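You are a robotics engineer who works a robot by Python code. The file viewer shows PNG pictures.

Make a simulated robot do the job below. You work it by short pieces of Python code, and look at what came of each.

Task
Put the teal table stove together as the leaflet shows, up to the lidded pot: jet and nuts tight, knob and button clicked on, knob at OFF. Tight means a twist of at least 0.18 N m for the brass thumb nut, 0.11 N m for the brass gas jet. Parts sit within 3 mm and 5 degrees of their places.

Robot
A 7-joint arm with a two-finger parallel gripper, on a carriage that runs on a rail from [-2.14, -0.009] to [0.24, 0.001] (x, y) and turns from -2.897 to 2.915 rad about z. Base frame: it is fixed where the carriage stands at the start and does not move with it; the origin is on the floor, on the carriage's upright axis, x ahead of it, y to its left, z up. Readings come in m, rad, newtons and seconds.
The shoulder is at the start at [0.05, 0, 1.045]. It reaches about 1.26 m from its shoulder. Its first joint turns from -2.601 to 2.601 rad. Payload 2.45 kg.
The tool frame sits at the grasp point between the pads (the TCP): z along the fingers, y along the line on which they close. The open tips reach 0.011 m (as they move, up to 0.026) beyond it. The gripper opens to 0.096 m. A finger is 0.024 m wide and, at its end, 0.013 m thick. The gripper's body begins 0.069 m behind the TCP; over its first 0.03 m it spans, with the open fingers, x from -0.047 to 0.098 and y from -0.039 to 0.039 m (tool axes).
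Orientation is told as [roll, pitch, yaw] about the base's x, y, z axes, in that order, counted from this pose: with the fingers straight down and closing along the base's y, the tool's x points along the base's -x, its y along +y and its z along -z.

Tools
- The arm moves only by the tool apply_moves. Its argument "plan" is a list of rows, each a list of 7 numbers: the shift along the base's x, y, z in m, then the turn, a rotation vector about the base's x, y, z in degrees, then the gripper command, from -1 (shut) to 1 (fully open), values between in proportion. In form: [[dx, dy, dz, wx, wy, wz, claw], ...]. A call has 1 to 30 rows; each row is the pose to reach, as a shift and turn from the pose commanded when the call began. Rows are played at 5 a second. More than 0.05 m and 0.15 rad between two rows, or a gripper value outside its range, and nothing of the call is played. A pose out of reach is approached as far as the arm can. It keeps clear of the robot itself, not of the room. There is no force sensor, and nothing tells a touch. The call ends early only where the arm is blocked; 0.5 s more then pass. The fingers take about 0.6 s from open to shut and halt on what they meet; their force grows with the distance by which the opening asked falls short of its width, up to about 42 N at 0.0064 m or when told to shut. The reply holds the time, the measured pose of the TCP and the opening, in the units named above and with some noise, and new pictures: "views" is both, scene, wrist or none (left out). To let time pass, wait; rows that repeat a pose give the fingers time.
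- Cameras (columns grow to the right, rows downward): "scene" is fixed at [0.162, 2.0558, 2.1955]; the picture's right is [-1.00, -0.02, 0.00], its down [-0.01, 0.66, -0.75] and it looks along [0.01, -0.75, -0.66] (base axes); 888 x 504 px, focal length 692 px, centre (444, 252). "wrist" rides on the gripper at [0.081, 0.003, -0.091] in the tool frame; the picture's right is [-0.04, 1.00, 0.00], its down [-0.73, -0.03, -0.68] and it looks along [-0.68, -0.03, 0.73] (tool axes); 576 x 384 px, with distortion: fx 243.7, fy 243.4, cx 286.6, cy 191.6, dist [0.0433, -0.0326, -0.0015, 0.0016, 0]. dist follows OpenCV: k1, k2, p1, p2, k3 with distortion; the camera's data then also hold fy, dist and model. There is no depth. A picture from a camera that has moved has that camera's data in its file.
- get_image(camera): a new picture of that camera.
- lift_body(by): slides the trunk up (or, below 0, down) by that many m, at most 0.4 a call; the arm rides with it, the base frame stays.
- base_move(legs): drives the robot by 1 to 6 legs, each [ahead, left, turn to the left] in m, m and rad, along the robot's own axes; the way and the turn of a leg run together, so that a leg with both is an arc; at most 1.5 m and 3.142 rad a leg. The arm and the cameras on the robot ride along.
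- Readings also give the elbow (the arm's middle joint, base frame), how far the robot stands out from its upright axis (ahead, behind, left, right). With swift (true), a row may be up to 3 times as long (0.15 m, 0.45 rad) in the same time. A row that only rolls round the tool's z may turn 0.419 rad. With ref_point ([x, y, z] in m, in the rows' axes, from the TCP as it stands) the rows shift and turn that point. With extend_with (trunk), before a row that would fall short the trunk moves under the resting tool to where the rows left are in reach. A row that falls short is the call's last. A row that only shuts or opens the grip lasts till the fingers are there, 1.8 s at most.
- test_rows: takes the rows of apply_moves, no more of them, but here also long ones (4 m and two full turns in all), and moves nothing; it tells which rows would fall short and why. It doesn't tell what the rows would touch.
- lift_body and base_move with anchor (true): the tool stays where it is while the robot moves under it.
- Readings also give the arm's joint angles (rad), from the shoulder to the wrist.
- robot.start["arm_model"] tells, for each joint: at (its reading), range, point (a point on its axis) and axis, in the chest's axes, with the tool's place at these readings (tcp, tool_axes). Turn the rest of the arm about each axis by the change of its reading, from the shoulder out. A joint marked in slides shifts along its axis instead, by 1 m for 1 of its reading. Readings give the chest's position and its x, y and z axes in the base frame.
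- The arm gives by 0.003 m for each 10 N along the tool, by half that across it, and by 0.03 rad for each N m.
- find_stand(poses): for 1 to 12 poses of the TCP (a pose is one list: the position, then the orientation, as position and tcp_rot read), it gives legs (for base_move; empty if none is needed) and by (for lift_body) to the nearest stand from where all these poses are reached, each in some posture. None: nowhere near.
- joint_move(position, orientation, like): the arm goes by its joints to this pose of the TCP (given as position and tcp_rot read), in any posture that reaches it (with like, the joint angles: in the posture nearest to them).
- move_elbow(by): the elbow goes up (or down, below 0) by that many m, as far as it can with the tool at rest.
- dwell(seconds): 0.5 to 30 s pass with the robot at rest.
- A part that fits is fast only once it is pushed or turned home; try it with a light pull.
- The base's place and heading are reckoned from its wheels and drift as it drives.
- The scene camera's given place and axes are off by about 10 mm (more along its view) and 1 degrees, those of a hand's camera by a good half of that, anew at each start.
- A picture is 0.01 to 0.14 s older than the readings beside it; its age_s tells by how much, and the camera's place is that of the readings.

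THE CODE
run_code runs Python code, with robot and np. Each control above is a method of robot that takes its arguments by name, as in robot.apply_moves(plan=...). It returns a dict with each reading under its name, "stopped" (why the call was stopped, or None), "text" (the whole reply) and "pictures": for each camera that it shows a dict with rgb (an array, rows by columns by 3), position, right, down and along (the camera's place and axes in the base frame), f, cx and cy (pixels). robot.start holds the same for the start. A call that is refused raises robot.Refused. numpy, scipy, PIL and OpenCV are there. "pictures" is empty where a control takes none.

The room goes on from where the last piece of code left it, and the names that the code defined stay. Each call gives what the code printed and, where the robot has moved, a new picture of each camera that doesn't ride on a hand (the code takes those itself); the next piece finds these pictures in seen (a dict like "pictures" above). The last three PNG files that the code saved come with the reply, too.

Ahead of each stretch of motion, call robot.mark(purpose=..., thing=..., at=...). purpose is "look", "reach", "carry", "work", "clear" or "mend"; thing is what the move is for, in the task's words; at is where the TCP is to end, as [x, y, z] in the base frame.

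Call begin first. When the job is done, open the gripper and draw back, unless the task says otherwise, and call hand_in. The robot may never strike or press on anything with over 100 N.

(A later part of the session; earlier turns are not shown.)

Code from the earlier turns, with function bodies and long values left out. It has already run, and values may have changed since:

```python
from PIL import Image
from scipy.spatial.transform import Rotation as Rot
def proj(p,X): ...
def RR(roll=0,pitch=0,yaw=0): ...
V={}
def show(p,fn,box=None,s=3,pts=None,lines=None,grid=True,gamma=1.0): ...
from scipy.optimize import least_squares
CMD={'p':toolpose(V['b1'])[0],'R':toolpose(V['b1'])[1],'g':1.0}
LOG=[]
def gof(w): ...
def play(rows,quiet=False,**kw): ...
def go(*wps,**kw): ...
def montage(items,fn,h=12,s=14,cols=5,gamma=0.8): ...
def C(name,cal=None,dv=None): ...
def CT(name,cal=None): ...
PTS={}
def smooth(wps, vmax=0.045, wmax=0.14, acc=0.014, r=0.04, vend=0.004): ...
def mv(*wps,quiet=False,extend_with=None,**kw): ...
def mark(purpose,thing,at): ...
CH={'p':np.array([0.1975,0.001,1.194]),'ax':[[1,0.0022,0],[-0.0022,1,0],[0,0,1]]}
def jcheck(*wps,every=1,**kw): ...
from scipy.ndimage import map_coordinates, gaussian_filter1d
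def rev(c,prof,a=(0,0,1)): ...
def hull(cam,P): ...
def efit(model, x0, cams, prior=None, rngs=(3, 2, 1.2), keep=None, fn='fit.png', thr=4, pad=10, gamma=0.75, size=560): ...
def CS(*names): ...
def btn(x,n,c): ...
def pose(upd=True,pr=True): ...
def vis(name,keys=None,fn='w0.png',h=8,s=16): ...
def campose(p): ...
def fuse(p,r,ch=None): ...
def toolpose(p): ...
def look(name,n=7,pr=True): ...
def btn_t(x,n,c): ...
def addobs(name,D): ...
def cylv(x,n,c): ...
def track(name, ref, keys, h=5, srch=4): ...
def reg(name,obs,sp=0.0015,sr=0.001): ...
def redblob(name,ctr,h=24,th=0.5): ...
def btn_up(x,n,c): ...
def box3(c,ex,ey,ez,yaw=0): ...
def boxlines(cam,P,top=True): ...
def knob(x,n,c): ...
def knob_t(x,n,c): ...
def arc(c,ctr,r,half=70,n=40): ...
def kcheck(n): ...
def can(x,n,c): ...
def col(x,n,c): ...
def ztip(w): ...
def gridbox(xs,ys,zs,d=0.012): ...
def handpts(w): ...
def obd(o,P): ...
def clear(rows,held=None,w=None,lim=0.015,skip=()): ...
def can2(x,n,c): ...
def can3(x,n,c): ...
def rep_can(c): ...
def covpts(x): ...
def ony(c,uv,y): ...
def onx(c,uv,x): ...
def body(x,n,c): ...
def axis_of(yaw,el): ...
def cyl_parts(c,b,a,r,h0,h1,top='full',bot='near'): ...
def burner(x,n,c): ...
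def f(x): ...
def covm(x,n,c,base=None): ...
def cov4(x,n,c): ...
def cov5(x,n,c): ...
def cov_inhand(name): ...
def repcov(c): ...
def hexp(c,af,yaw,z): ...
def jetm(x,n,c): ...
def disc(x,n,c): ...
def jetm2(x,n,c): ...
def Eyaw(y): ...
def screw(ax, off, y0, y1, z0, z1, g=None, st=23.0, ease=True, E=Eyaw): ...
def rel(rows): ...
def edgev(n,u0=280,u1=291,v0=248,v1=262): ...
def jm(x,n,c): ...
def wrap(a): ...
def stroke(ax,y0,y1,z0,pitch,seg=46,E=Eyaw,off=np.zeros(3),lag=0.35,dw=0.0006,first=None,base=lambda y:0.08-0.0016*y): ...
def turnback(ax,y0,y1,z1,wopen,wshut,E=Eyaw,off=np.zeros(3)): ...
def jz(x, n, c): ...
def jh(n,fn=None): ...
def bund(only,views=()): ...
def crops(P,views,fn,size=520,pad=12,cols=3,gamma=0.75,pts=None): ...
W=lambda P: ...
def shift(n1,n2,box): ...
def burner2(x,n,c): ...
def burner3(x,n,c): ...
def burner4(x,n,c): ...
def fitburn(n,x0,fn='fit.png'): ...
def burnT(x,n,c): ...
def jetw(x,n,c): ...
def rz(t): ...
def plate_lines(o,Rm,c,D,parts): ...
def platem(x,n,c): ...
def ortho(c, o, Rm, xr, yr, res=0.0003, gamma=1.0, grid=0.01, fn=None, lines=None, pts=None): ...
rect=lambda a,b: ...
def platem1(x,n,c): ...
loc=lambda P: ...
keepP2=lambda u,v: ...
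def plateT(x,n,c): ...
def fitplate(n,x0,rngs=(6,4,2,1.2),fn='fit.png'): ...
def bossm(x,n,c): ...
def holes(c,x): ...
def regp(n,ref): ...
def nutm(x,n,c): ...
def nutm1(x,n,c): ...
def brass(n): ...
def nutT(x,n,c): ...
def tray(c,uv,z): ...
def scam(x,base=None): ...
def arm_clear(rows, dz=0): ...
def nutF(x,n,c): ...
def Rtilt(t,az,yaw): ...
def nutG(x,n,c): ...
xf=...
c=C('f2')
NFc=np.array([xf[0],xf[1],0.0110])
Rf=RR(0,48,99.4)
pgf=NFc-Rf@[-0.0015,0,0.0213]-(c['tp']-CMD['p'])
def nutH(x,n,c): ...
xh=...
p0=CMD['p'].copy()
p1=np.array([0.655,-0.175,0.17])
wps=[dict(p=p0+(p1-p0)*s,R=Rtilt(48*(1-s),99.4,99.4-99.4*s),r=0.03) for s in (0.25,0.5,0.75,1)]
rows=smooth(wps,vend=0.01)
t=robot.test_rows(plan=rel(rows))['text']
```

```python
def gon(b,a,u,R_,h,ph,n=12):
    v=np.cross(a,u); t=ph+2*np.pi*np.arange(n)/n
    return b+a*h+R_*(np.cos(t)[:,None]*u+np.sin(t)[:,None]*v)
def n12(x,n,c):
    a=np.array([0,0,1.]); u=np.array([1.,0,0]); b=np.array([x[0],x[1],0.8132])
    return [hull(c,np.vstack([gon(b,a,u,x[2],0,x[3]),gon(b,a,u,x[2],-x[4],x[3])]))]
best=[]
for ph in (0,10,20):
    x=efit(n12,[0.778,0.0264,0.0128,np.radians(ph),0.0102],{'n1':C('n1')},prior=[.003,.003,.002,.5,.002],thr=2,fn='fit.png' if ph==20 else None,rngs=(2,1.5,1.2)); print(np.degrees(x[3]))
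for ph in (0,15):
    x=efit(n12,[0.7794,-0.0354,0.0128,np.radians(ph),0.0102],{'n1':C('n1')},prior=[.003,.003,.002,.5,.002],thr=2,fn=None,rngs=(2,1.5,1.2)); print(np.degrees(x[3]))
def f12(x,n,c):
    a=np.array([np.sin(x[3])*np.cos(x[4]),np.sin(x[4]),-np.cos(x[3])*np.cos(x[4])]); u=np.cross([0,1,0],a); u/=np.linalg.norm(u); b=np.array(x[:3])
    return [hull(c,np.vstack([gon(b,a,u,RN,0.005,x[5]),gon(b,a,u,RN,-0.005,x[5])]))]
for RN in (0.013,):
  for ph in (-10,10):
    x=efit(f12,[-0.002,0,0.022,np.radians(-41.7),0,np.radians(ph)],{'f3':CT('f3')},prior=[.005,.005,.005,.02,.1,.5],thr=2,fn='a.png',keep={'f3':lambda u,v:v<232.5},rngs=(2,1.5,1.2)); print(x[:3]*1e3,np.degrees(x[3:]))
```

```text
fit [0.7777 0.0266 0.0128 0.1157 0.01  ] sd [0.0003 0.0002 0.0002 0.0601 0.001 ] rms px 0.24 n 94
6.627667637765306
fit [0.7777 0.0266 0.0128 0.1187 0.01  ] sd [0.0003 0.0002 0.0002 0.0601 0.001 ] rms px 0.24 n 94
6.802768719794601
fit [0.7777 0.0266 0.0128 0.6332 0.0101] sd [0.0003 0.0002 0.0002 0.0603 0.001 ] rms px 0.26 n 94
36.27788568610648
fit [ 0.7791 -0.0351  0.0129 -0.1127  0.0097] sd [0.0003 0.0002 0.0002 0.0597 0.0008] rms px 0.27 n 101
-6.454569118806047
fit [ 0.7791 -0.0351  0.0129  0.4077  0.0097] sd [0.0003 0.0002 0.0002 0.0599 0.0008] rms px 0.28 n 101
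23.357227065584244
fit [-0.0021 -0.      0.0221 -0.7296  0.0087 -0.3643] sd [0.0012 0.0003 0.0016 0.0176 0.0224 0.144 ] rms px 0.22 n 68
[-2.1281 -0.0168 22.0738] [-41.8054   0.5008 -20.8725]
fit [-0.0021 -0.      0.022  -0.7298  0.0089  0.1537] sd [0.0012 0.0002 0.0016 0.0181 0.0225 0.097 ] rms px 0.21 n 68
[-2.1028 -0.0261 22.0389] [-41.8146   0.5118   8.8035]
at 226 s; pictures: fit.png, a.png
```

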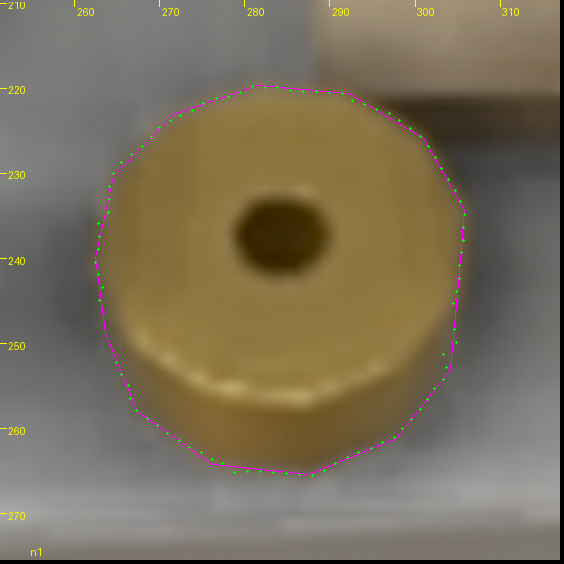

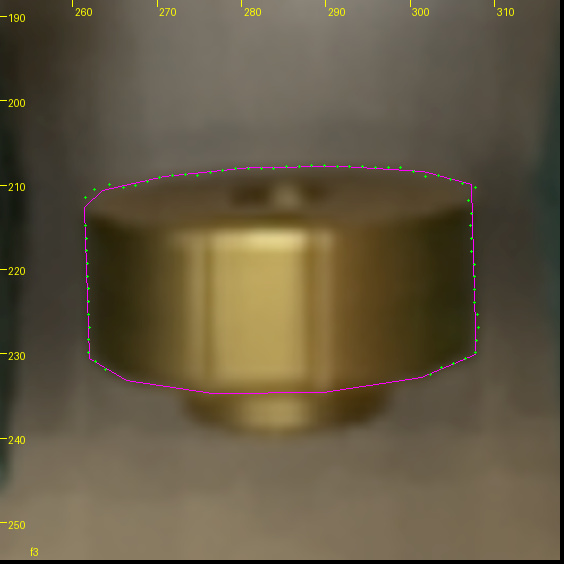

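```python
Nc=np.array([-0.0011,-0.0001,0.0207]); Na=np.array([np.sin(np.radians(-41.8)),0.005,-np.cos(np.radians(-41.8))]); Nb=Nc-Na*0.009
Rp=RR(0,-41.8,0); ph=PTS['fstud']+[0,0,0.004]-Rp@Nb-np.array([0,-0.0035,0.0025]); print(ph,Rp@Na)
HELD=rev(Nb,[(0.007,0),(0.013,0.004),(0.013,0.014)],Na)[::4]
wps=[dict(p=[0.672,-0.19,0.72],r=0.05),dict(p=[0.700,-0.17,0.875],r=0.06),dict(p=[0.775,0.03,0.935],R=RR(0,-6,0),r=0.06),dict(p=[0.812,0.20,0.935],R=RR(0,-27,0),r=0.04),dict(p=ph+[0,0,0.03],R=Rp,r=0.015),dict(p=ph)]
rows=smooth(wps,vend=0.003); arm_clear(rows); clear(rows[6:],held=HELD,w=0.0241,lim=0.02); Q=jcheck(*wps); print(Q[:,2].round(3))
t=robot.test_rows(plan=rel(rows))['text']; print(t)
```

```text
[0.8055 0.2731 0.8956] [-0.     0.005  1.   ]
{'top': (0.028, 3), 'shelf': (0.296, 0), 'leg': (0.101, 2), 'stove': (0.0, 19)}
clearance mm (row of 15): {'fstud': (7.5, 14), 'held:fstud': (3.7, 14), 'plate': (14.1, 14), 'held:plate': (17.6, 14)}
21 rows; min [-0.58  0.98  0.01  0.01 -0.49 -1.56 -0.42] max [ 0.42  1.66  0.04  0.04  0.01 -0.9   0.78] end [-0.58  1.48  0.02  0.02 -0.49 -0.9   0.78] OK max step [0.09 0.09 0.01 0.01 0.14 0.13 0.16]
[0.038 0.03  0.023 0.017 0.013 0.011 0.011 0.011 0.011 0.012 0.015 0.019 0.022 0.02  0.02  0.021 0.021 0.018 0.018 0.018 0.019]
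every row is in reach
at 226 s; pictures: scene
```

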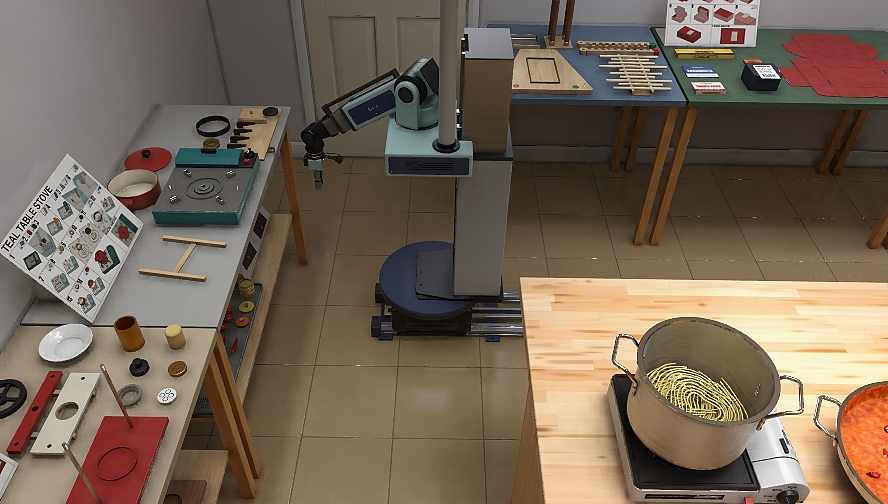

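```python
play(rows); print(LOG[-1][1]['chest position'])
look('f6'); show(V['f6'],'a.png',None,2,pts=proj(C('f6'),np.array([PTS['fstud'],PTS['rstud']])))
print(vis('f6',keys=['pan_nl','pan_nr','bodyNL','rstud','fstud','boss','nut1','leaf_tr']))
```

```text
t 231.0 cmd [0.8055 0.2731 0.8956] [  0.  -41.8  -0. ] read [0.8058, 0.2675, 0.8987] [  0.   -41.65   0.06] w 0.0241 q [-0.572, 1.482, 0.017, 0.017, -0.478, -0.899, 0.761]
[0.1982, 0.0019, 1.1043]
f6 pose [0.805  0.2693 0.8985] [ -0.12 -41.67   0.12] err mm [-0.5 -3.8  2.8] deg [-0.09  0.13  0.04] spread [0.9 1.2 1.1]
{'fstud': array([285.2082, 243.4342]), 'rstud': array([281.6055, 199.4261]), 'leaf_tr': array([223.7349, 101.6427]), 'pan_nl': array([535.1355, 274.481 ]), 'bodyNL': array([ 26.8926, 300.6555]), 'boss': array([282.6021, 215.3281])}
at 231 s; pictures: scene, a.png, w0.png
```

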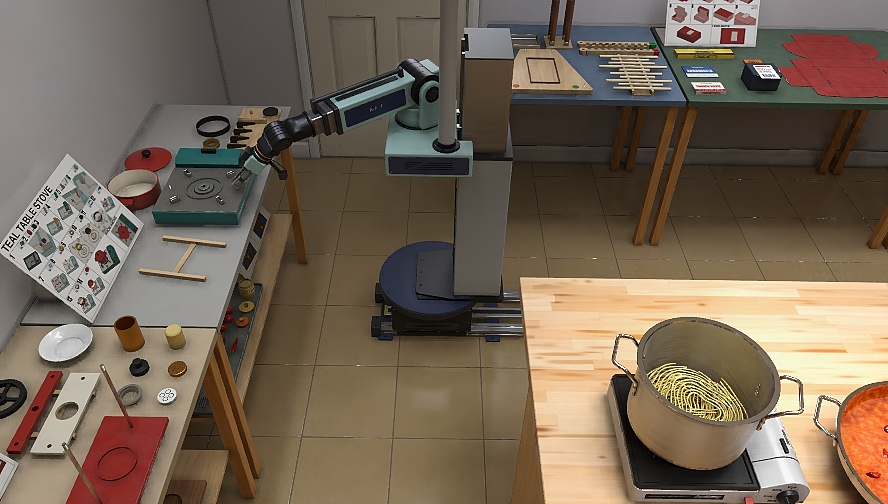

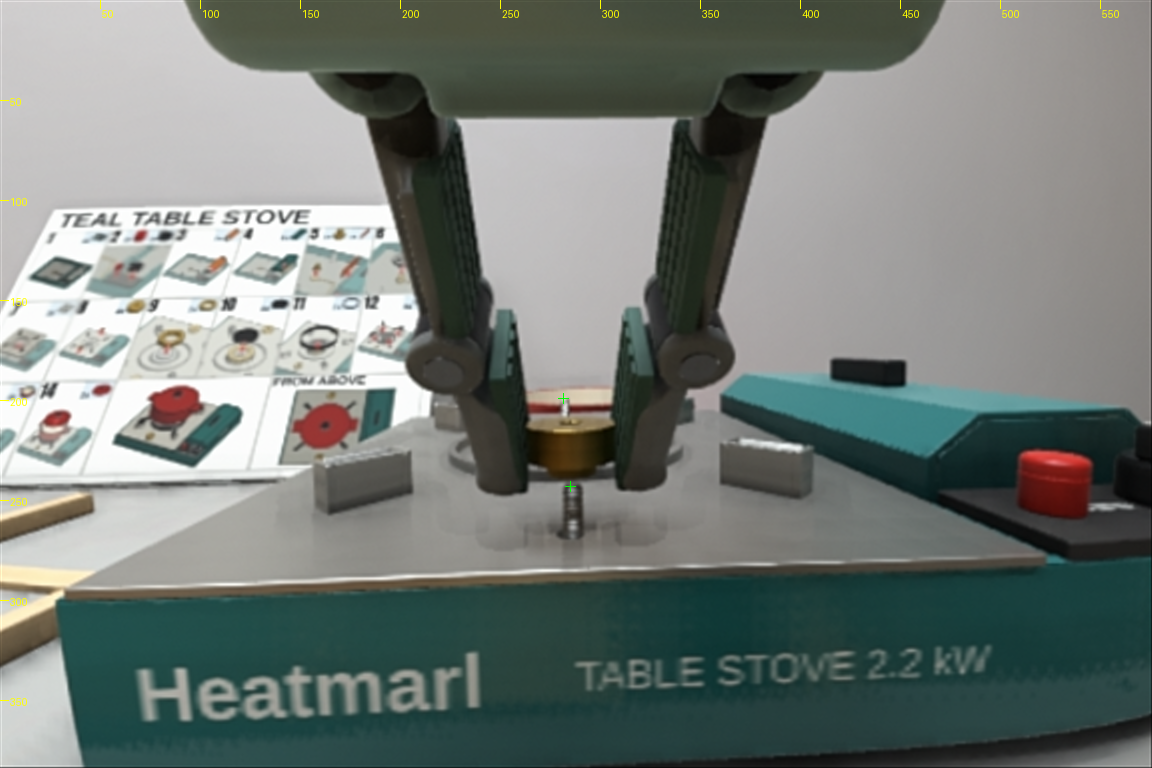

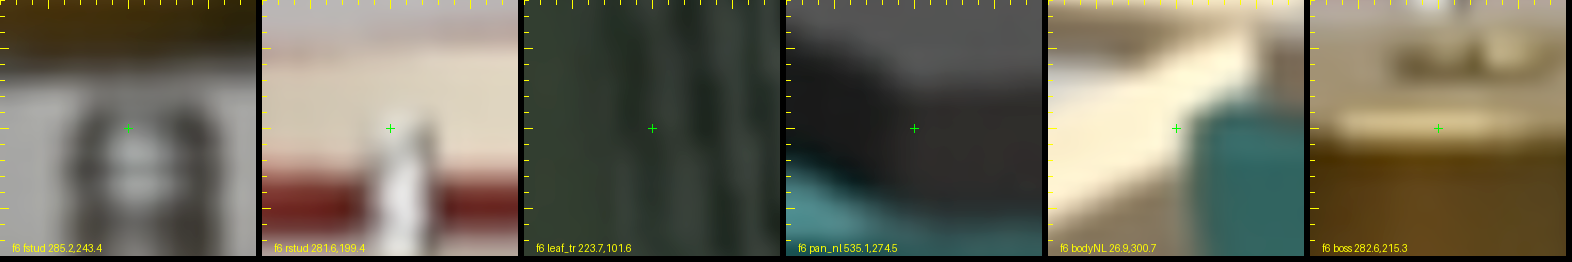

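```python
o={'fstud':(286.3,241.5),'rstud':(282.4,198.7),'pan_nl':(535.0,271.8),'bodyNL':(27.6,300.0)}
c=reg('f6',o); addobs('f6',o)
xh6=efit(nutH,xh,{'f6':CT('f6')},prior=[.005,.005,.005,.2,.2],size=700,thr=2,rngs=(3,2,1.2),keep={'f6':lambda u,v:264<u<305}); print(xh6[:3]*1e3,np.degrees(xh6[3:]))
nb=c['tp']+c['tR']@Nb; print('nut bottom',nb,'stud-nut',(PTS['fstud']-nb)*1e3)
show(V['f6'],'a.png',(250,195,320,280),11,gamma=0.8,pts=proj(c,np.array([nb,PTS['fstud']])));
```

```text
reg f6 dv deg [ 0.13  0.02 -0.1 ] mm [-0.22  0.38 -0.83] tp [0.8048 0.2697 0.8976] err [-0.69 -3.37  2.01] res {'fstud': (-0.4, 0.3), 'rstud': (-0.8, 0.1), 'pan_nl': (0.3, 0.1), 'bodyNL': (0.2, -0.5)}
fit [-0.0028 -0.0006  0.0219 -0.6614  0.0226] sd [0.0013 0.0005 0.0017 0.0145 0.0228] rms px 0.4 n 92
[-2.8119 -0.6139 21.8981] [-37.8979   1.2938]
nut bottom [0.8194 0.2695 0.8739] stud-nut [ 0.7514 -0.1295 -3.4745]
at 231 s; pictures: fit.png, a.png
```

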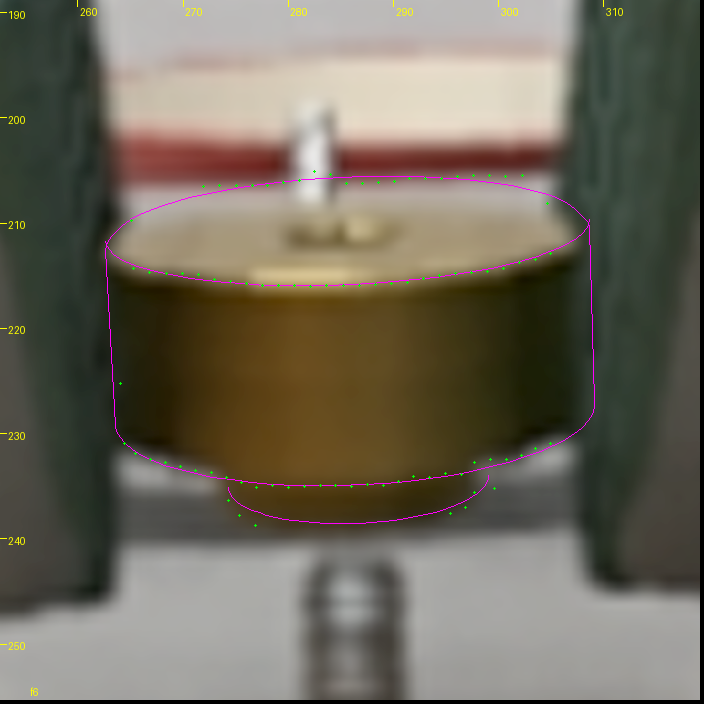

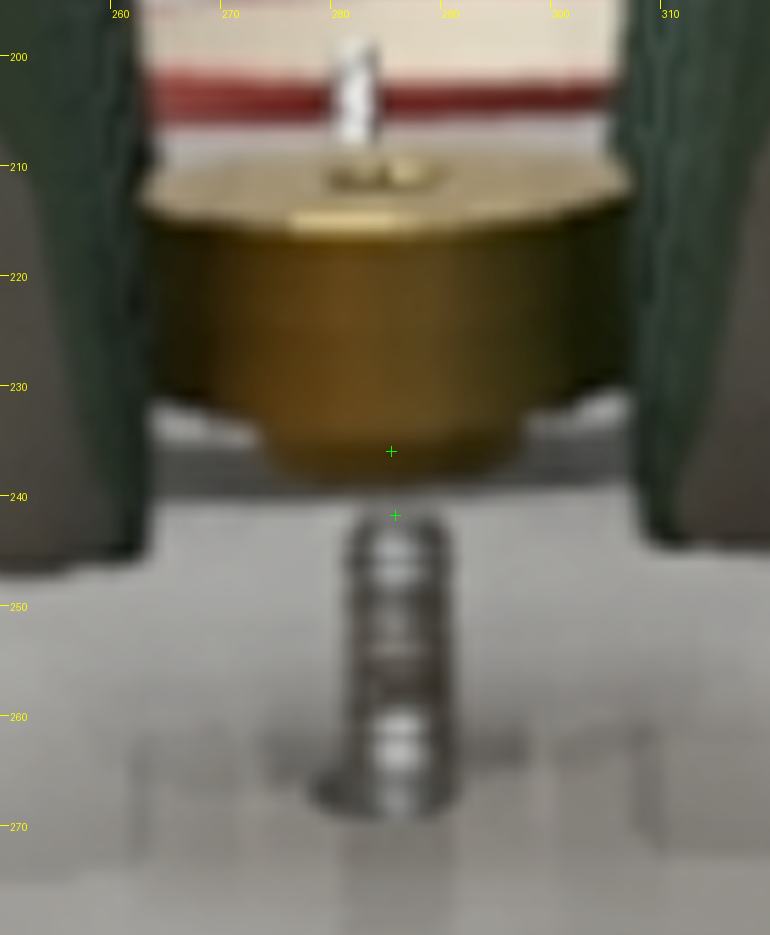

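```python
p0=CMD['p']+[0.0003,-0.0002,0]
go(dict(p=p0-[0,0,0.0015]),dict(p=p0-[0,0,0.0075],v=0.0015))
look('f7'); o=track('f7','f6',['rstud','pan_nl','bodyNL']); print(o)
montage([('f7',proj(C('f7'),PTS[k])[0],k) for k in ('rstud','pan_nl','bodyNL')],'w0.png',h=8,s=16)
c=reg('f7',o) if len(o)>1 else C('f7')
nb=c['tp']+c['tR']@Nb; print('nut bottom',nb,'stud-nut',(PTS['fstud']-nb)*1e3)
show(V['f7'],'a.png',(250,195,320,280),11,gamma=0.8,pts=proj(c,np.array([nb,PTS['fstud']])));
```

```text
t 232.3 cmd [0.8058 0.2729 0.8881] [  0.  -41.8  -0. ] read [0.8058, 0.2691, 0.8925] [ -0.23 -41.71   0.23] w 0.0241 q [-0.574, 1.471, 0.017, 0.017, -0.487, -0.892, 0.771]
f7 pose [0.8047 0.27   0.8928] [ -0.23 -41.72   0.11] err mm [-1.1 -2.9  4.6] deg [-0.17  0.08 -0.04] spread [1.1 0.5 2. ]
drop bodyNL 0.81
{'rstud': (np.float64(282.53682851735516), np.float64(195.80353161465283)), 'pan_nl': (np.float64(536.8081904493956), np.float64(261.5611127848749))}
reg f7 dv deg [ 0.03 -0.05 -0.01] mm [-0.88  1.18 -0.37] tp [0.8038 0.2712 0.8924] err [-1.98 -1.68  4.27] res {'rstud': (0.0, -0.4), 'pan_nl': (-0.0, 0.1)}
nut bottom [0.8184 0.271  0.8687] stud-nut [ 1.6978 -1.5509  1.733 ]
at 232 s; pictures: scene, w0.png, a.png
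```

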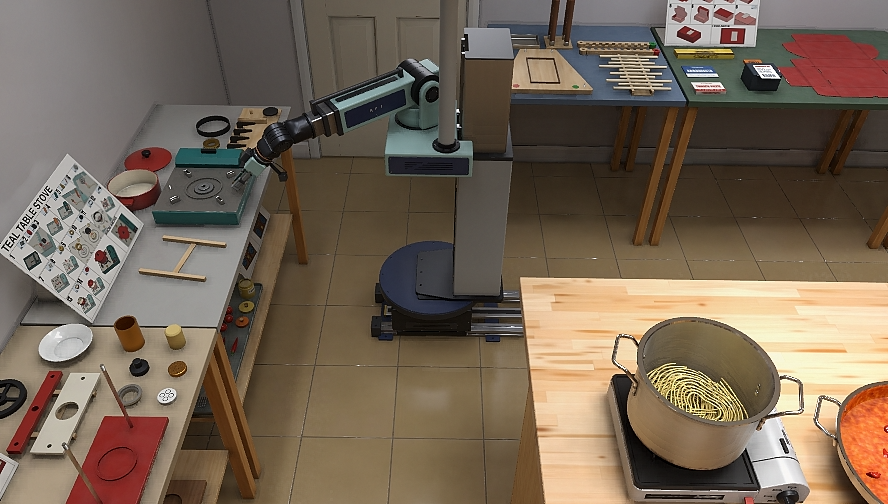

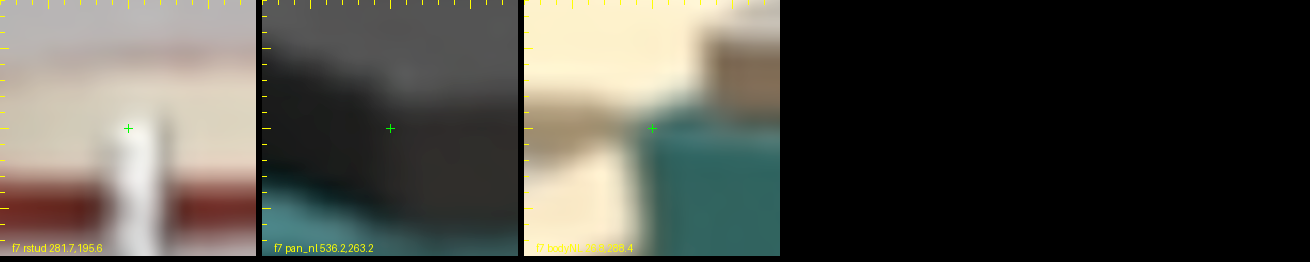

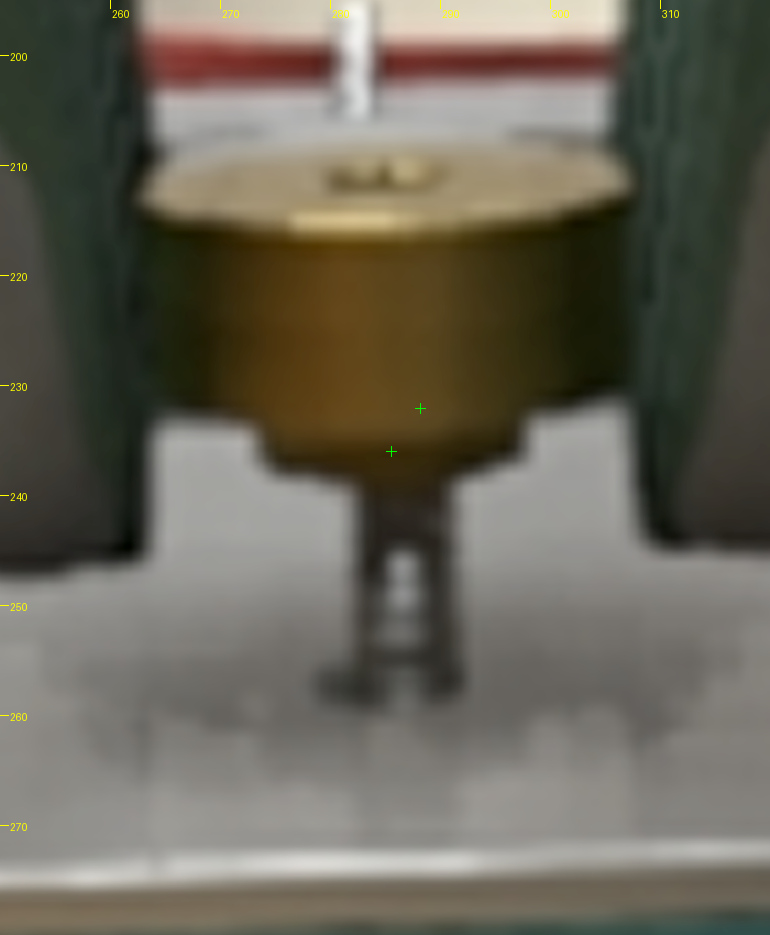

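```python
print(shift('f6','f7',(20,296,30,312)) if False else '')
def shift2(n1,n2,box,guess=(0,0),rg=4):
    x0,y0,x1,y1=box; A=V[n1]['rgb'].astype(float); B=V[n2]['rgb'].astype(float)
    GX,GY=np.meshgrid(np.arange(x0,x1),np.arange(y0,y1)); T=A[y0:y1,x0:x1]; T=(T-T.mean((0,1)))/T.std()
    def f(d):
        P=np.stack([map_coordinates(B[...,i],[GY+d[1]-50,GX+d[0]-50],order=1,mode='nearest') for i in range(3)],-1); return ((P-P.mean((0,1)))/P.std()-T).ravel()
    d0=min([(a+50+guess[0],b+50+guess[1]) for a in range(-rg,rg+1) for b in range(-rg,rg+1)],key=lambda d:(f(d)**2).sum())
    s=least_squares(f,np.array(d0,float)+0.01,diff_step=0.002); return s.x-50
# tie points on the stove seen in f6, placed on known planes
c6=C('f6'); TP={'txtL':((66,325,100,362),0.7988),'txtR':((465,320,500,342),0.7988),'txtM':((286,328,320,348),0.7988),'base':((276,262,294,273),0.8180)}
def tie(n):
    o={}
    for k,(bx,xx) in TP.items():
        uv=np.array([(bx[0]+bx[2])/2,(bx[1]+bx[3])/2]); PTS['t_'+k]=onx(c6,uv,xx); g=proj(C(n),PTS['t_'+k])[0]-uv
        o['t_'+k]=tuple(uv+shift2('f6',n,bx,np.round(g)))
    return o
o=tie('f7'); o.update(track('f7','f6',['rstud','pan_nl'])); c=reg('f7',o)
nb=c['tp']+c['tR']@Nb; print('nut bottom',nb,'stud-nut',(PTS['fstud']-nb)*1e3)
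```

```text
reg f7 dv deg [ 0.07 -0.08 -0.03] mm [ 0.27  0.07 -0.74] tp [0.805  0.2701 0.892 ] err [-0.83 -2.79  3.9 ] res {'t_txtL': (0.1, -0.1), 't_txtR': (-0.1, 0.1), 't_txtM': (-0.1, -0.1), 't_base': (-0.0, 0.2), 'rstud': (-0.7, -0.5), 'pan_nl': (0.3, 0.1)}
nut bottom [0.8196 0.2699 0.8683] stud-nut [ 0.5335 -0.4507  2.0975]
at 232 s; pictures: none, as the robot has not moved
```

```python
go(dict(p=CMD['p']+[0.0001,-0.0003,-0.004],v=0.0014))
look('f8'); o=tie('f8'); o.update(track('f8','f6',['pan_nl'])); c=reg('f8',o)
nb=c['tp']+c['tR']@Nb; print('nut bottom',nb,'stud-nut',(PTS['fstud']-nb)*1e3)
show(V['f8'],'a.png',(250,195,320,280),11,gamma=0.8,pts=proj(c,np.array([nb,PTS['fstud']])));
```

```text
t 233.2 cmd [0.8059 0.2726 0.8841] [  0.  -41.8  -0. ] read [0.8066, 0.269, 0.8873] [ -0.4  -41.83   0.23] w 0.0241 q [-0.574, 1.459, 0.017, 0.017, -0.494, -0.881, 0.778]
f8 pose [0.805  0.2696 0.8873] [ -0.4 -41.8   0.3] err mm [-0.9 -3.   3.1] deg [-0.3   0.    0.03] spread [2.1 1.  1.5]
reg f8 dv deg [ 0.11 -0.03 -0.14] mm [-0.27  0.32 -0.19] tp [0.8048 0.2699 0.8871] err [-1.16 -2.67  2.96] res {'t_txtL': (0.2, 0.0), 't_txtR': (-0.2, 0.1), 't_txtM': (-0.0, 0.0), 't_base': (-0.3, -3.1), 'pan_nl': (0.4, 0.3)}
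nut bottom [0.8194 0.2696 0.8634] stud-nut [ 0.7461 -0.2226  7.0329]
at 233 s; pictures: scene, a.png
```

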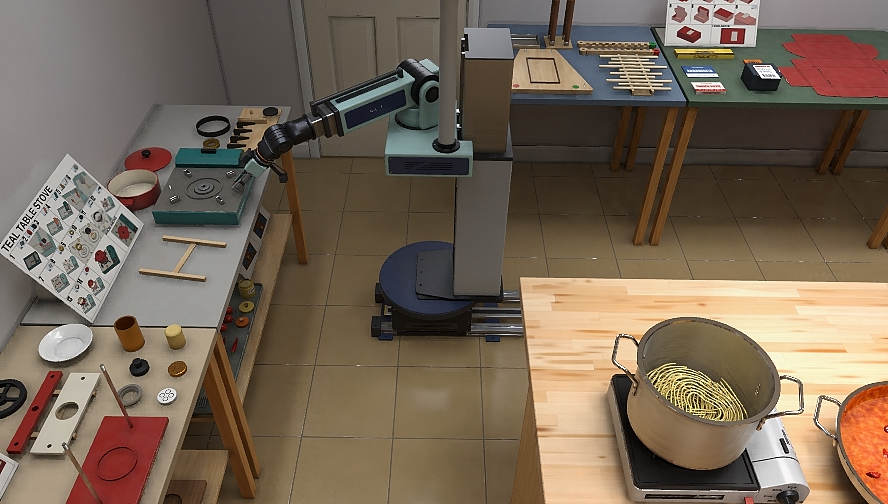

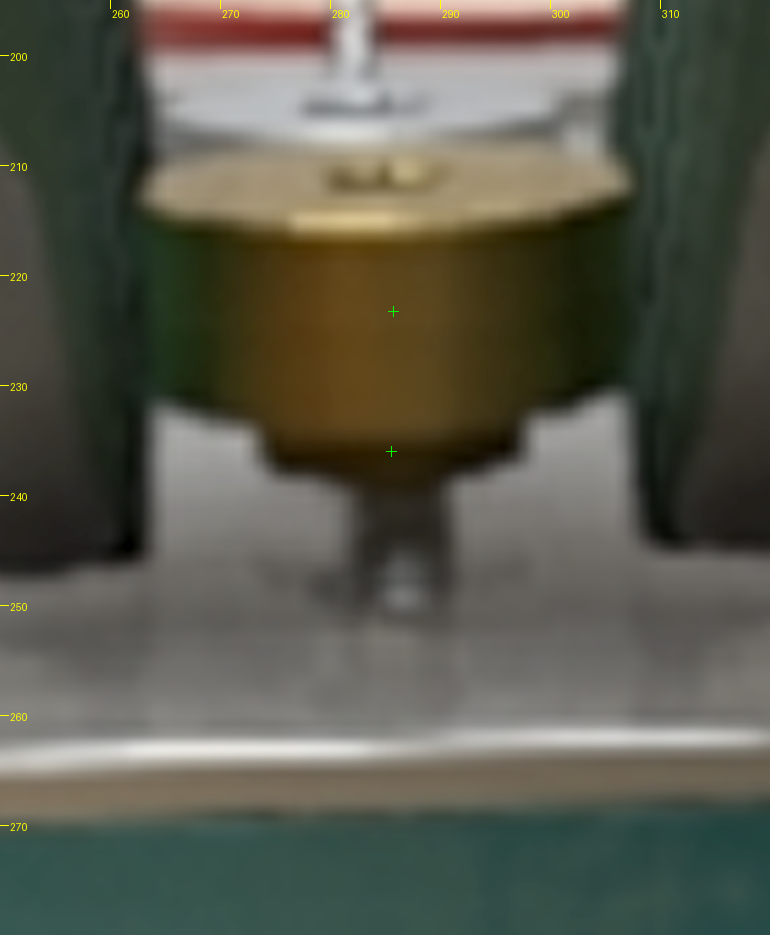

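```python
FAX=np.array([0.8200,0.2695])
mark('work','brass thumb nut',[FAX[0],FAX[1],0.89])
go(dict(g=gof(0.040)))
look('f9'); c=C('f9')
show(V['f9'],'a.png',(250,195,320,280),9,gamma=0.8,pts=proj(c,np.array([[*FAX,z] for z in (0.8568,0.861,0.865,0.875)])));
print(shift2('f8','f9',(276,206,295,218),(0,3)),shift2('f8','f9',(286,315,320,335)))
```

```text
t 233.9 cmd [0.8059 0.2726 0.8841] [  0.  -41.8  -0. ] read [0.8037, 0.2698, 0.8875] [  0.29 -41.83  -0.17] w 0.0399 q [-0.574, 1.459, 0.017, 0.017, -0.489, -0.876, 0.782]
f9 pose [0.8038 0.271  0.8869] [  0.34 -41.8   -0.25] err mm [-2.1 -1.5  2.7] deg [ 0.25  0.   -0.03] spread [0.9 1.1 3.2]
[3.441  3.2338] [ 3.0562 -3.9335]
at 234 s; pictures: scene, a.png
```

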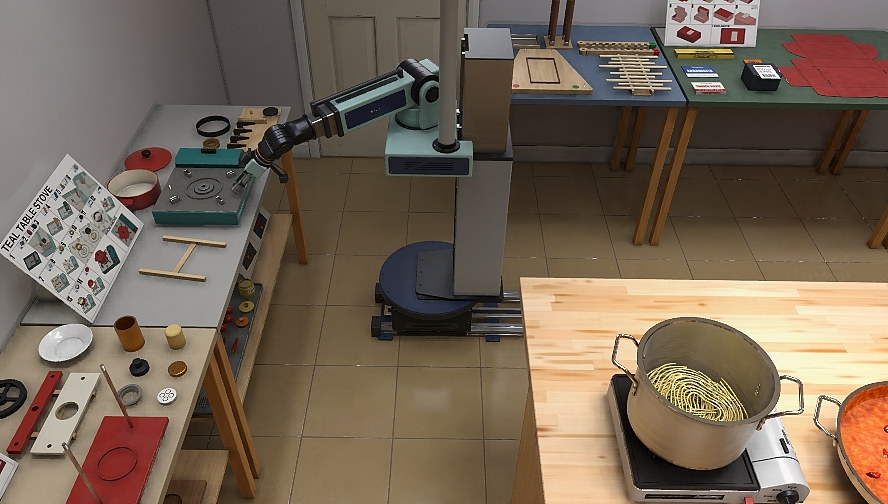

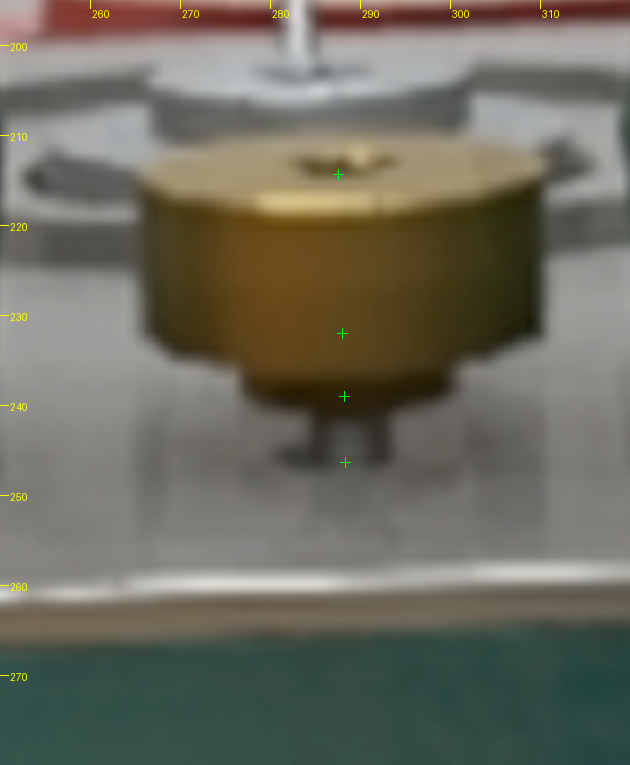

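```python
rows=[]; ncen=np.array([*FAX,0.870])
for s in (0.08,0.22,0.4,0.58,0.75,0.9,1.0):
    y=25*s*s; R=Rtilt(-41.8*(1-s),0,y); dz=0.0018*(1-s)+0.003*np.sin(np.pi*s)
    rows.append((ncen+[0,0,dz]-R@[-0.0011*(1-s),0,0.0207]-Eyaw(y),R,gof(0.040)))
z1=rows[-1][0][2]; print(z1)
rr=screw(FAX,np.zeros(3),25,180,z1,z1,g=gof(0.038),st=23.5); rows+=rr+[(rr[-1][0],rr[-1][1],gof(0.016))]
prev=CMD
print([round(float(np.linalg.norm(Rot.from_matrix(rows[i][1]@(rows[i-1][1] if i else CMD['R']).T).as_rotvec())),2) for i in range(len(rows))])
clear(rows,lim=0.012,skip=('fstud',)); t=robot.test_rows(plan=rel(rows))['text']; print(t)
if 'would fall short' not in t:
    play(rows); look('g1'); show(V['g1'],'a.png',None,2); show(V['g1'],'b.png',(245,185,325,265),10,gamma=0.7)
```

```text
0.8879718923361111
[0.06, 0.1, 0.14, 0.15, 0.16, 0.15, 0.11, 0.21, 0.41, 0.41, 0.41, 0.41, 0.41, 0.31, 0.14, 0.0]
clearance mm (row of 16): {'wallF': (10.9, 3), 'plate': (3.7, 0)}
every row is in reach
Traceback (most recent call last):
  File "code175", line 12, in <module>
    play(rows); look('g1'); show(V['g1'],'a.png',None,2); show(V['g1'],'b.png',(245,185,325,265),10,gamma=0.7)
    ~~~~^^^^^^
  File "code8", line 34, in play
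    r=robot.apply_moves(plan=rel(ch),**kw)
Refused: row 4 steps farther than a row can; nothing moved
at 234 s; pictures: scene
```

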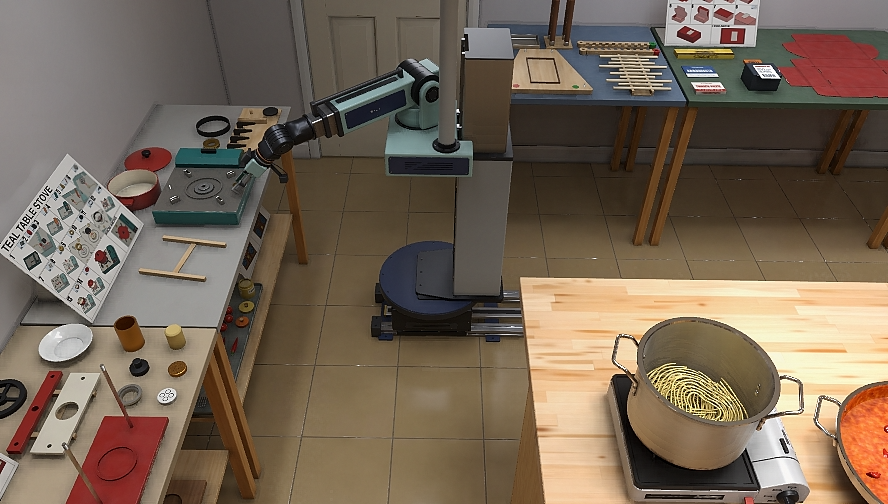

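```python
rows=[]
for s in (0.07,0.2,0.35,0.5,0.64,0.77,0.89,1.0):
    y=25*s*s; R=Rtilt(-41.8*(1-s),0,y); dz=0.0018*(1-s)+0.003*np.sin(np.pi*s)
    rows.append((ncen+[0,0,dz]-R@[-0.0011*(1-s),0,0.0207]-Eyaw(y),R,gof(0.040)))
rr=screw(FAX,np.zeros(3),25,180,z1,z1,g=gof(0.038),st=23.5); rows+=rr+[(rr[-1][0],rr[-1][1],gof(0.016))]
play(rows); look('g1'); show(V['g1'],'a.png',None,2); show(V['g1'],'b.png',(245,185,325,265),10,gamma=0.7);
```

```text
t 238.6 cmd [0.8198 0.2735 0.888 ] [  0.   0. 180.] read [0.8179, 0.2694, 0.893] [  0.34   0.   179.85] w 0.0242 q [-0.438, 1.578, 0.086, 0.086, -0.007, -1.58, -2.698]
g1 pose [0.8188 0.2702 0.8923] [  0.35  -0.   179.82] err mm [-1.  -3.2  4.4] deg [-0.35  0.   -0.18] spread [2.6 0.8 0.9]
at 239 s; pictures: scene, a.png, b.png
```

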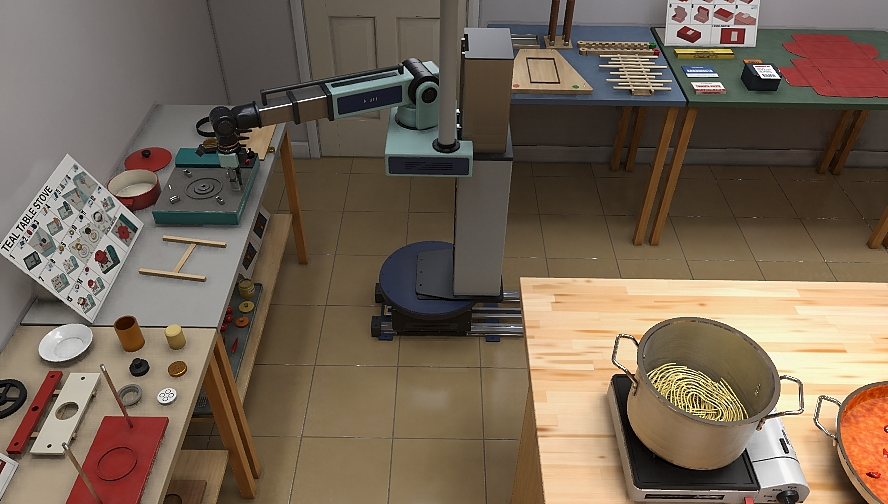

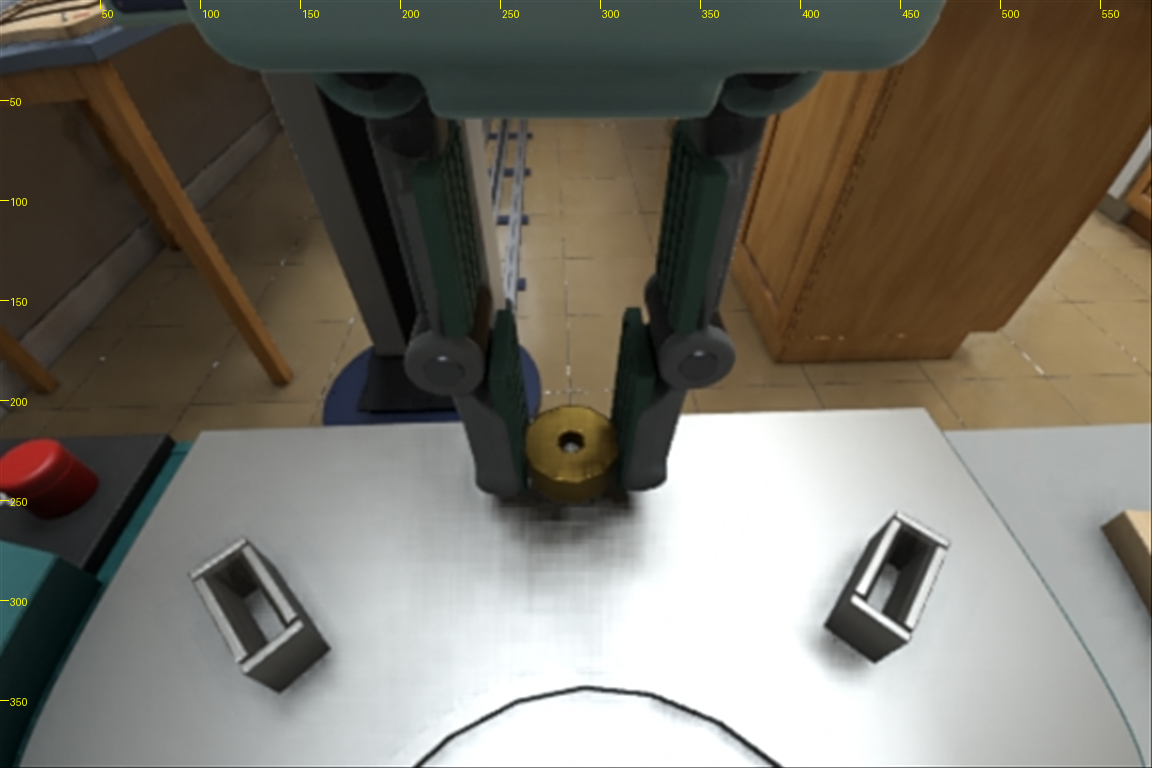

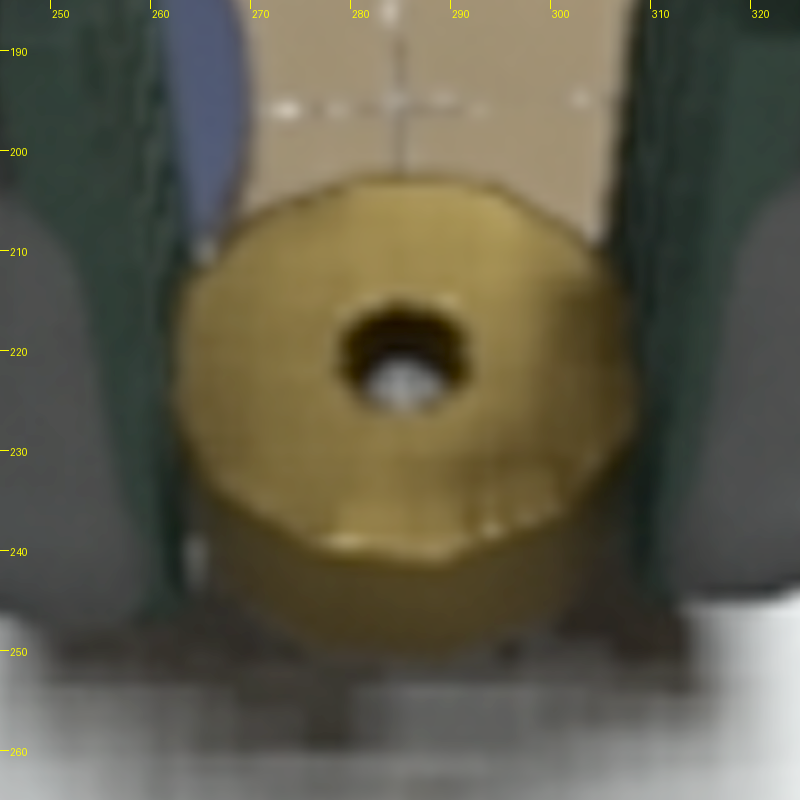

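```python
zc=CMD['p'][2]
off=np.array([0.0006,0,0])
rows=[(CMD['p']-[0,0,0.0025],CMD['R'],CMD['g'])]+screw(FAX,off,180,-145,zc-0.0027,zc-0.0035)
print(np.round([r[0]-CMD['p'] for r in rows[:3]],4))
r=play(rows); look('g2')
def pair(ns,fn='b.png',box=(250,190,320,260),s=8):
    ims=[show(V[n],None,box,s,gamma=0.7) for n in ns]; I=Image.new('RGB',(sum(a.width+4 for a in ims),ims[0].height))
    for i,a in enumerate(ims): I.paste(a,(i*(a.width+4),0))
    I.save(fn)
pair(['g1','g2'],s=10)
```

```text
[[ 0.      0.     -0.0025]
 [-0.0006  0.0001 -0.0027]
 [-0.0005  0.0002 -0.0028]]
t 242.5 cmd [0.8193 0.273  0.8845] [   0.    0. -145.] read [0.8196, 0.2661, 0.8901] [   0.52   -0.06 -144.67] w 0.0242 q [-0.438, 1.576, 0.086, 0.086, -0.009, -1.576, 2.965]
g2 pose [0.8195 0.2688 0.8905] [   0.5    -0.13 -144.71] err mm [ 0.2 -4.2  6. ] deg [-0.49 -0.18  0.29] spread [2.6 2.7 2.1]
at 242 s; pictures: scene, b.png
```

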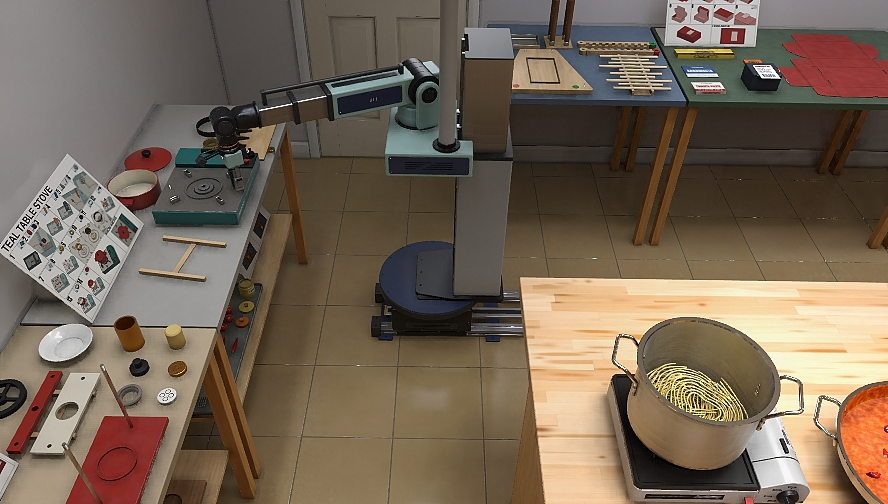

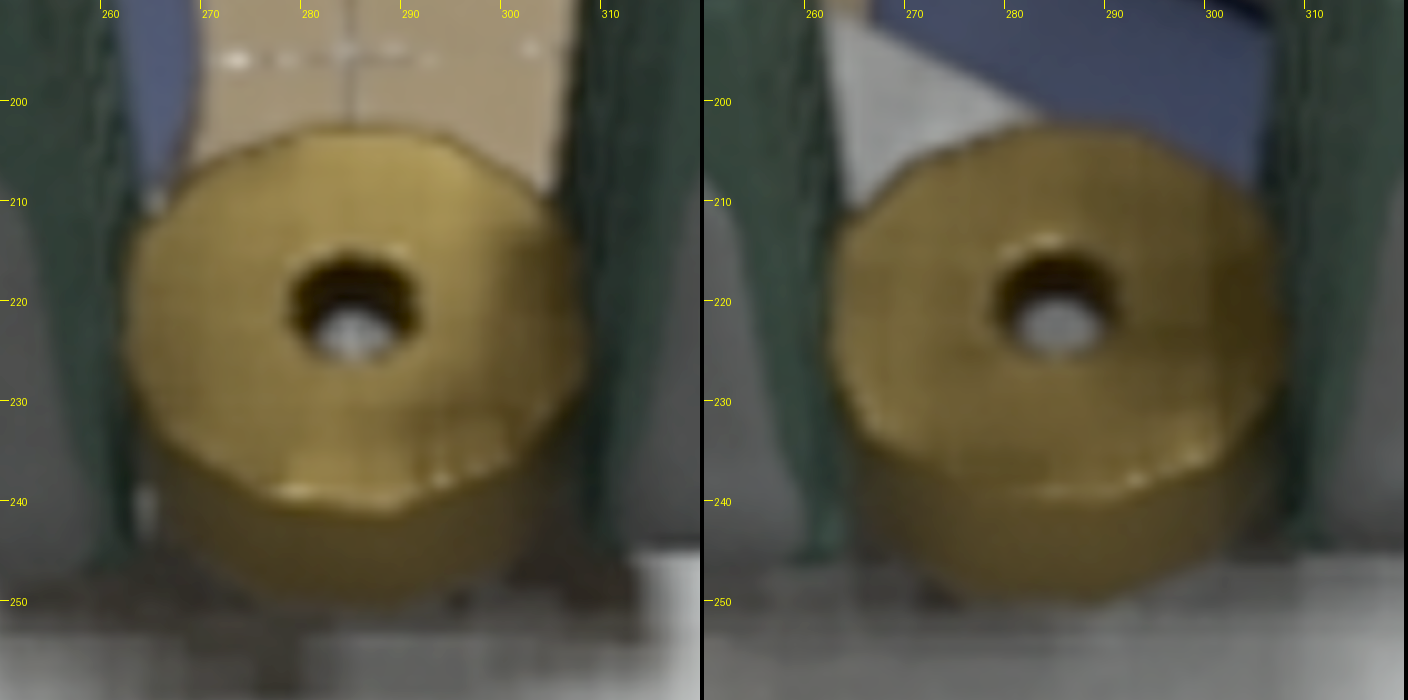

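```python
def fullstroke(ax,yfrom,ytop,yend,z,pitch=0.001,wo=0.035,ws=0.016,E=Eyaw):
    rows=turnback(ax,yfrom,ytop,z,wo,ws,E=E); r=play(rows,quiet=True); w0=r['grip_width']
    r=play(screw(ax,np.zeros(3),ytop,yend,z,z-(ytop-yend)/360*pitch-0.0005,E=E),quiet=True)
    print('w',w0,r['grip_width'],'lag %.2f'%wrap(np.degrees(r['tcp_rot'][2])-yend),'z',r['position'][2],r['stopped']); return r
r=fullstroke(FAX,-145,170,-145,zc-0.0015); look('g3')
if abs(r['grip_width']-0.0242)<0.0005:
    r=fullstroke(FAX,-145,170,-145,zc-0.0024); look('g4'); pair(['g2','g3','g4'])
else: pair(['g2','g3'])
```

```text
w 0.0242 0.0242 lag 0.44 z 0.8888 None
g3 pose [0.8191 0.2687 0.8886] [   0.22   -0.24 -144.59] err mm [-0.7 -4.6  3.5] deg [-0.32  0.07  0.41] spread [2.2 1.5 1.8]
w 0.0242 0.0242 lag -0.07 z 0.8885 None
g4 pose [0.8191 0.2688 0.8884] [   0.27   -0.24 -145.11] err mm [-0.7 -4.6  4.2] deg [-0.36  0.04 -0.11] spread [2.6 1.2 2.1]
at 260 s; pictures: scene, b.png
```

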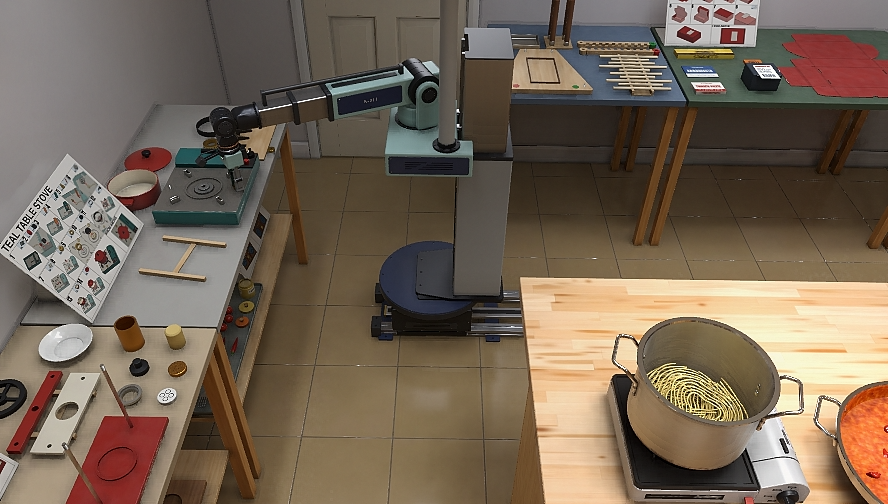

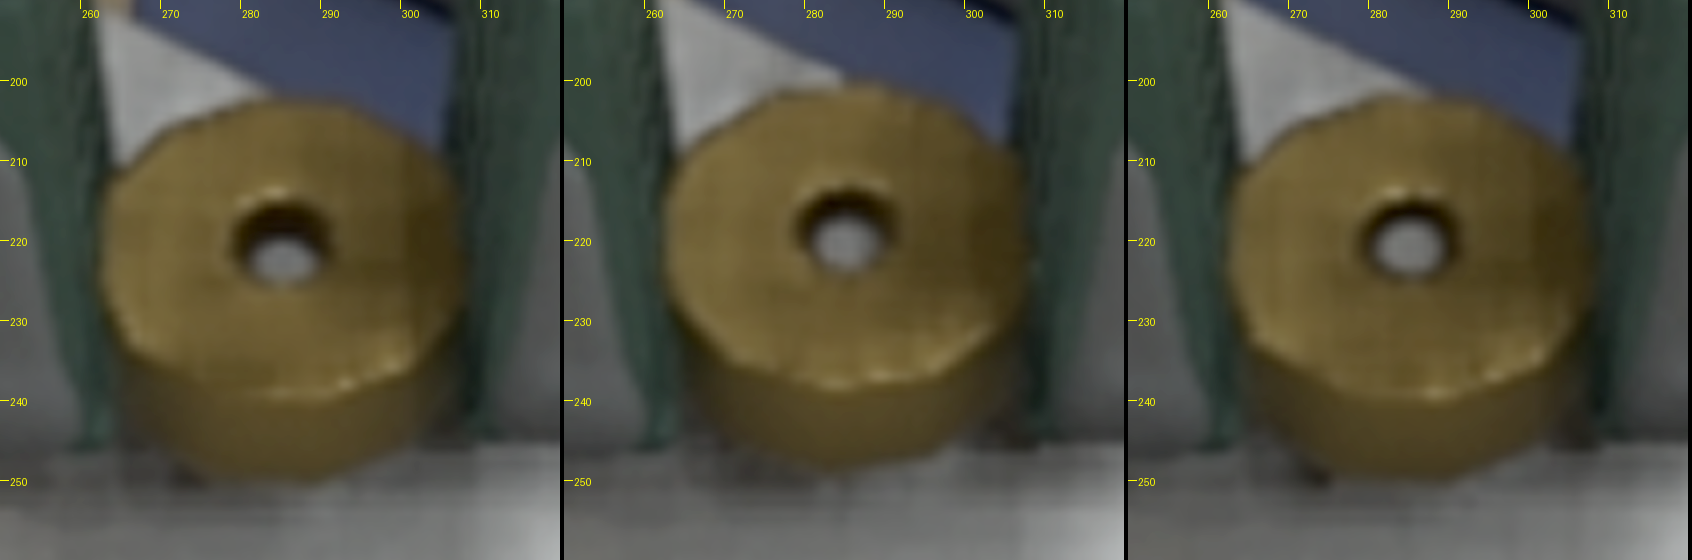

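```python
z=zc-0.0033
play(turnback(FAX,-145,170,z,0.035,0.016),quiet=True); look('g5')
y=stroke(FAX,170,-145,z,0.0015,seg=80,base=lambda y:0,lag=1.0,dw=0.0005); look('g6'); pair(['g5','g6'],s=10)
```

```text
g5 pose [0.8191 0.2706 0.8872] [  0.21   0.04 170.  ] err mm [-0.7 -2.9  2.5] deg [-0.21  0.   -0.  ] spread [1.4 1.5 2. ]
yaw 91 lag -0.26 w 0.0242 z 0.8887 q7 -1.148
yaw 12 lag -0.18 w 0.0242 z 0.8864 q7 0.222
yaw -66 lag -0.04 w 0.0242 z 0.8865 q7 1.595
yaw -145 lag -0.07 w 0.0242 z 0.8862 q7 2.971
g6 pose [0.8191 0.269  0.886 ] [   0.17   -0.13 -145.09] err mm [-0.7 -4.3  2.6] deg [-0.22  0.01 -0.09] spread [2.5 1.8 2. ]
at 271 s; pictures: scene, b.png
```

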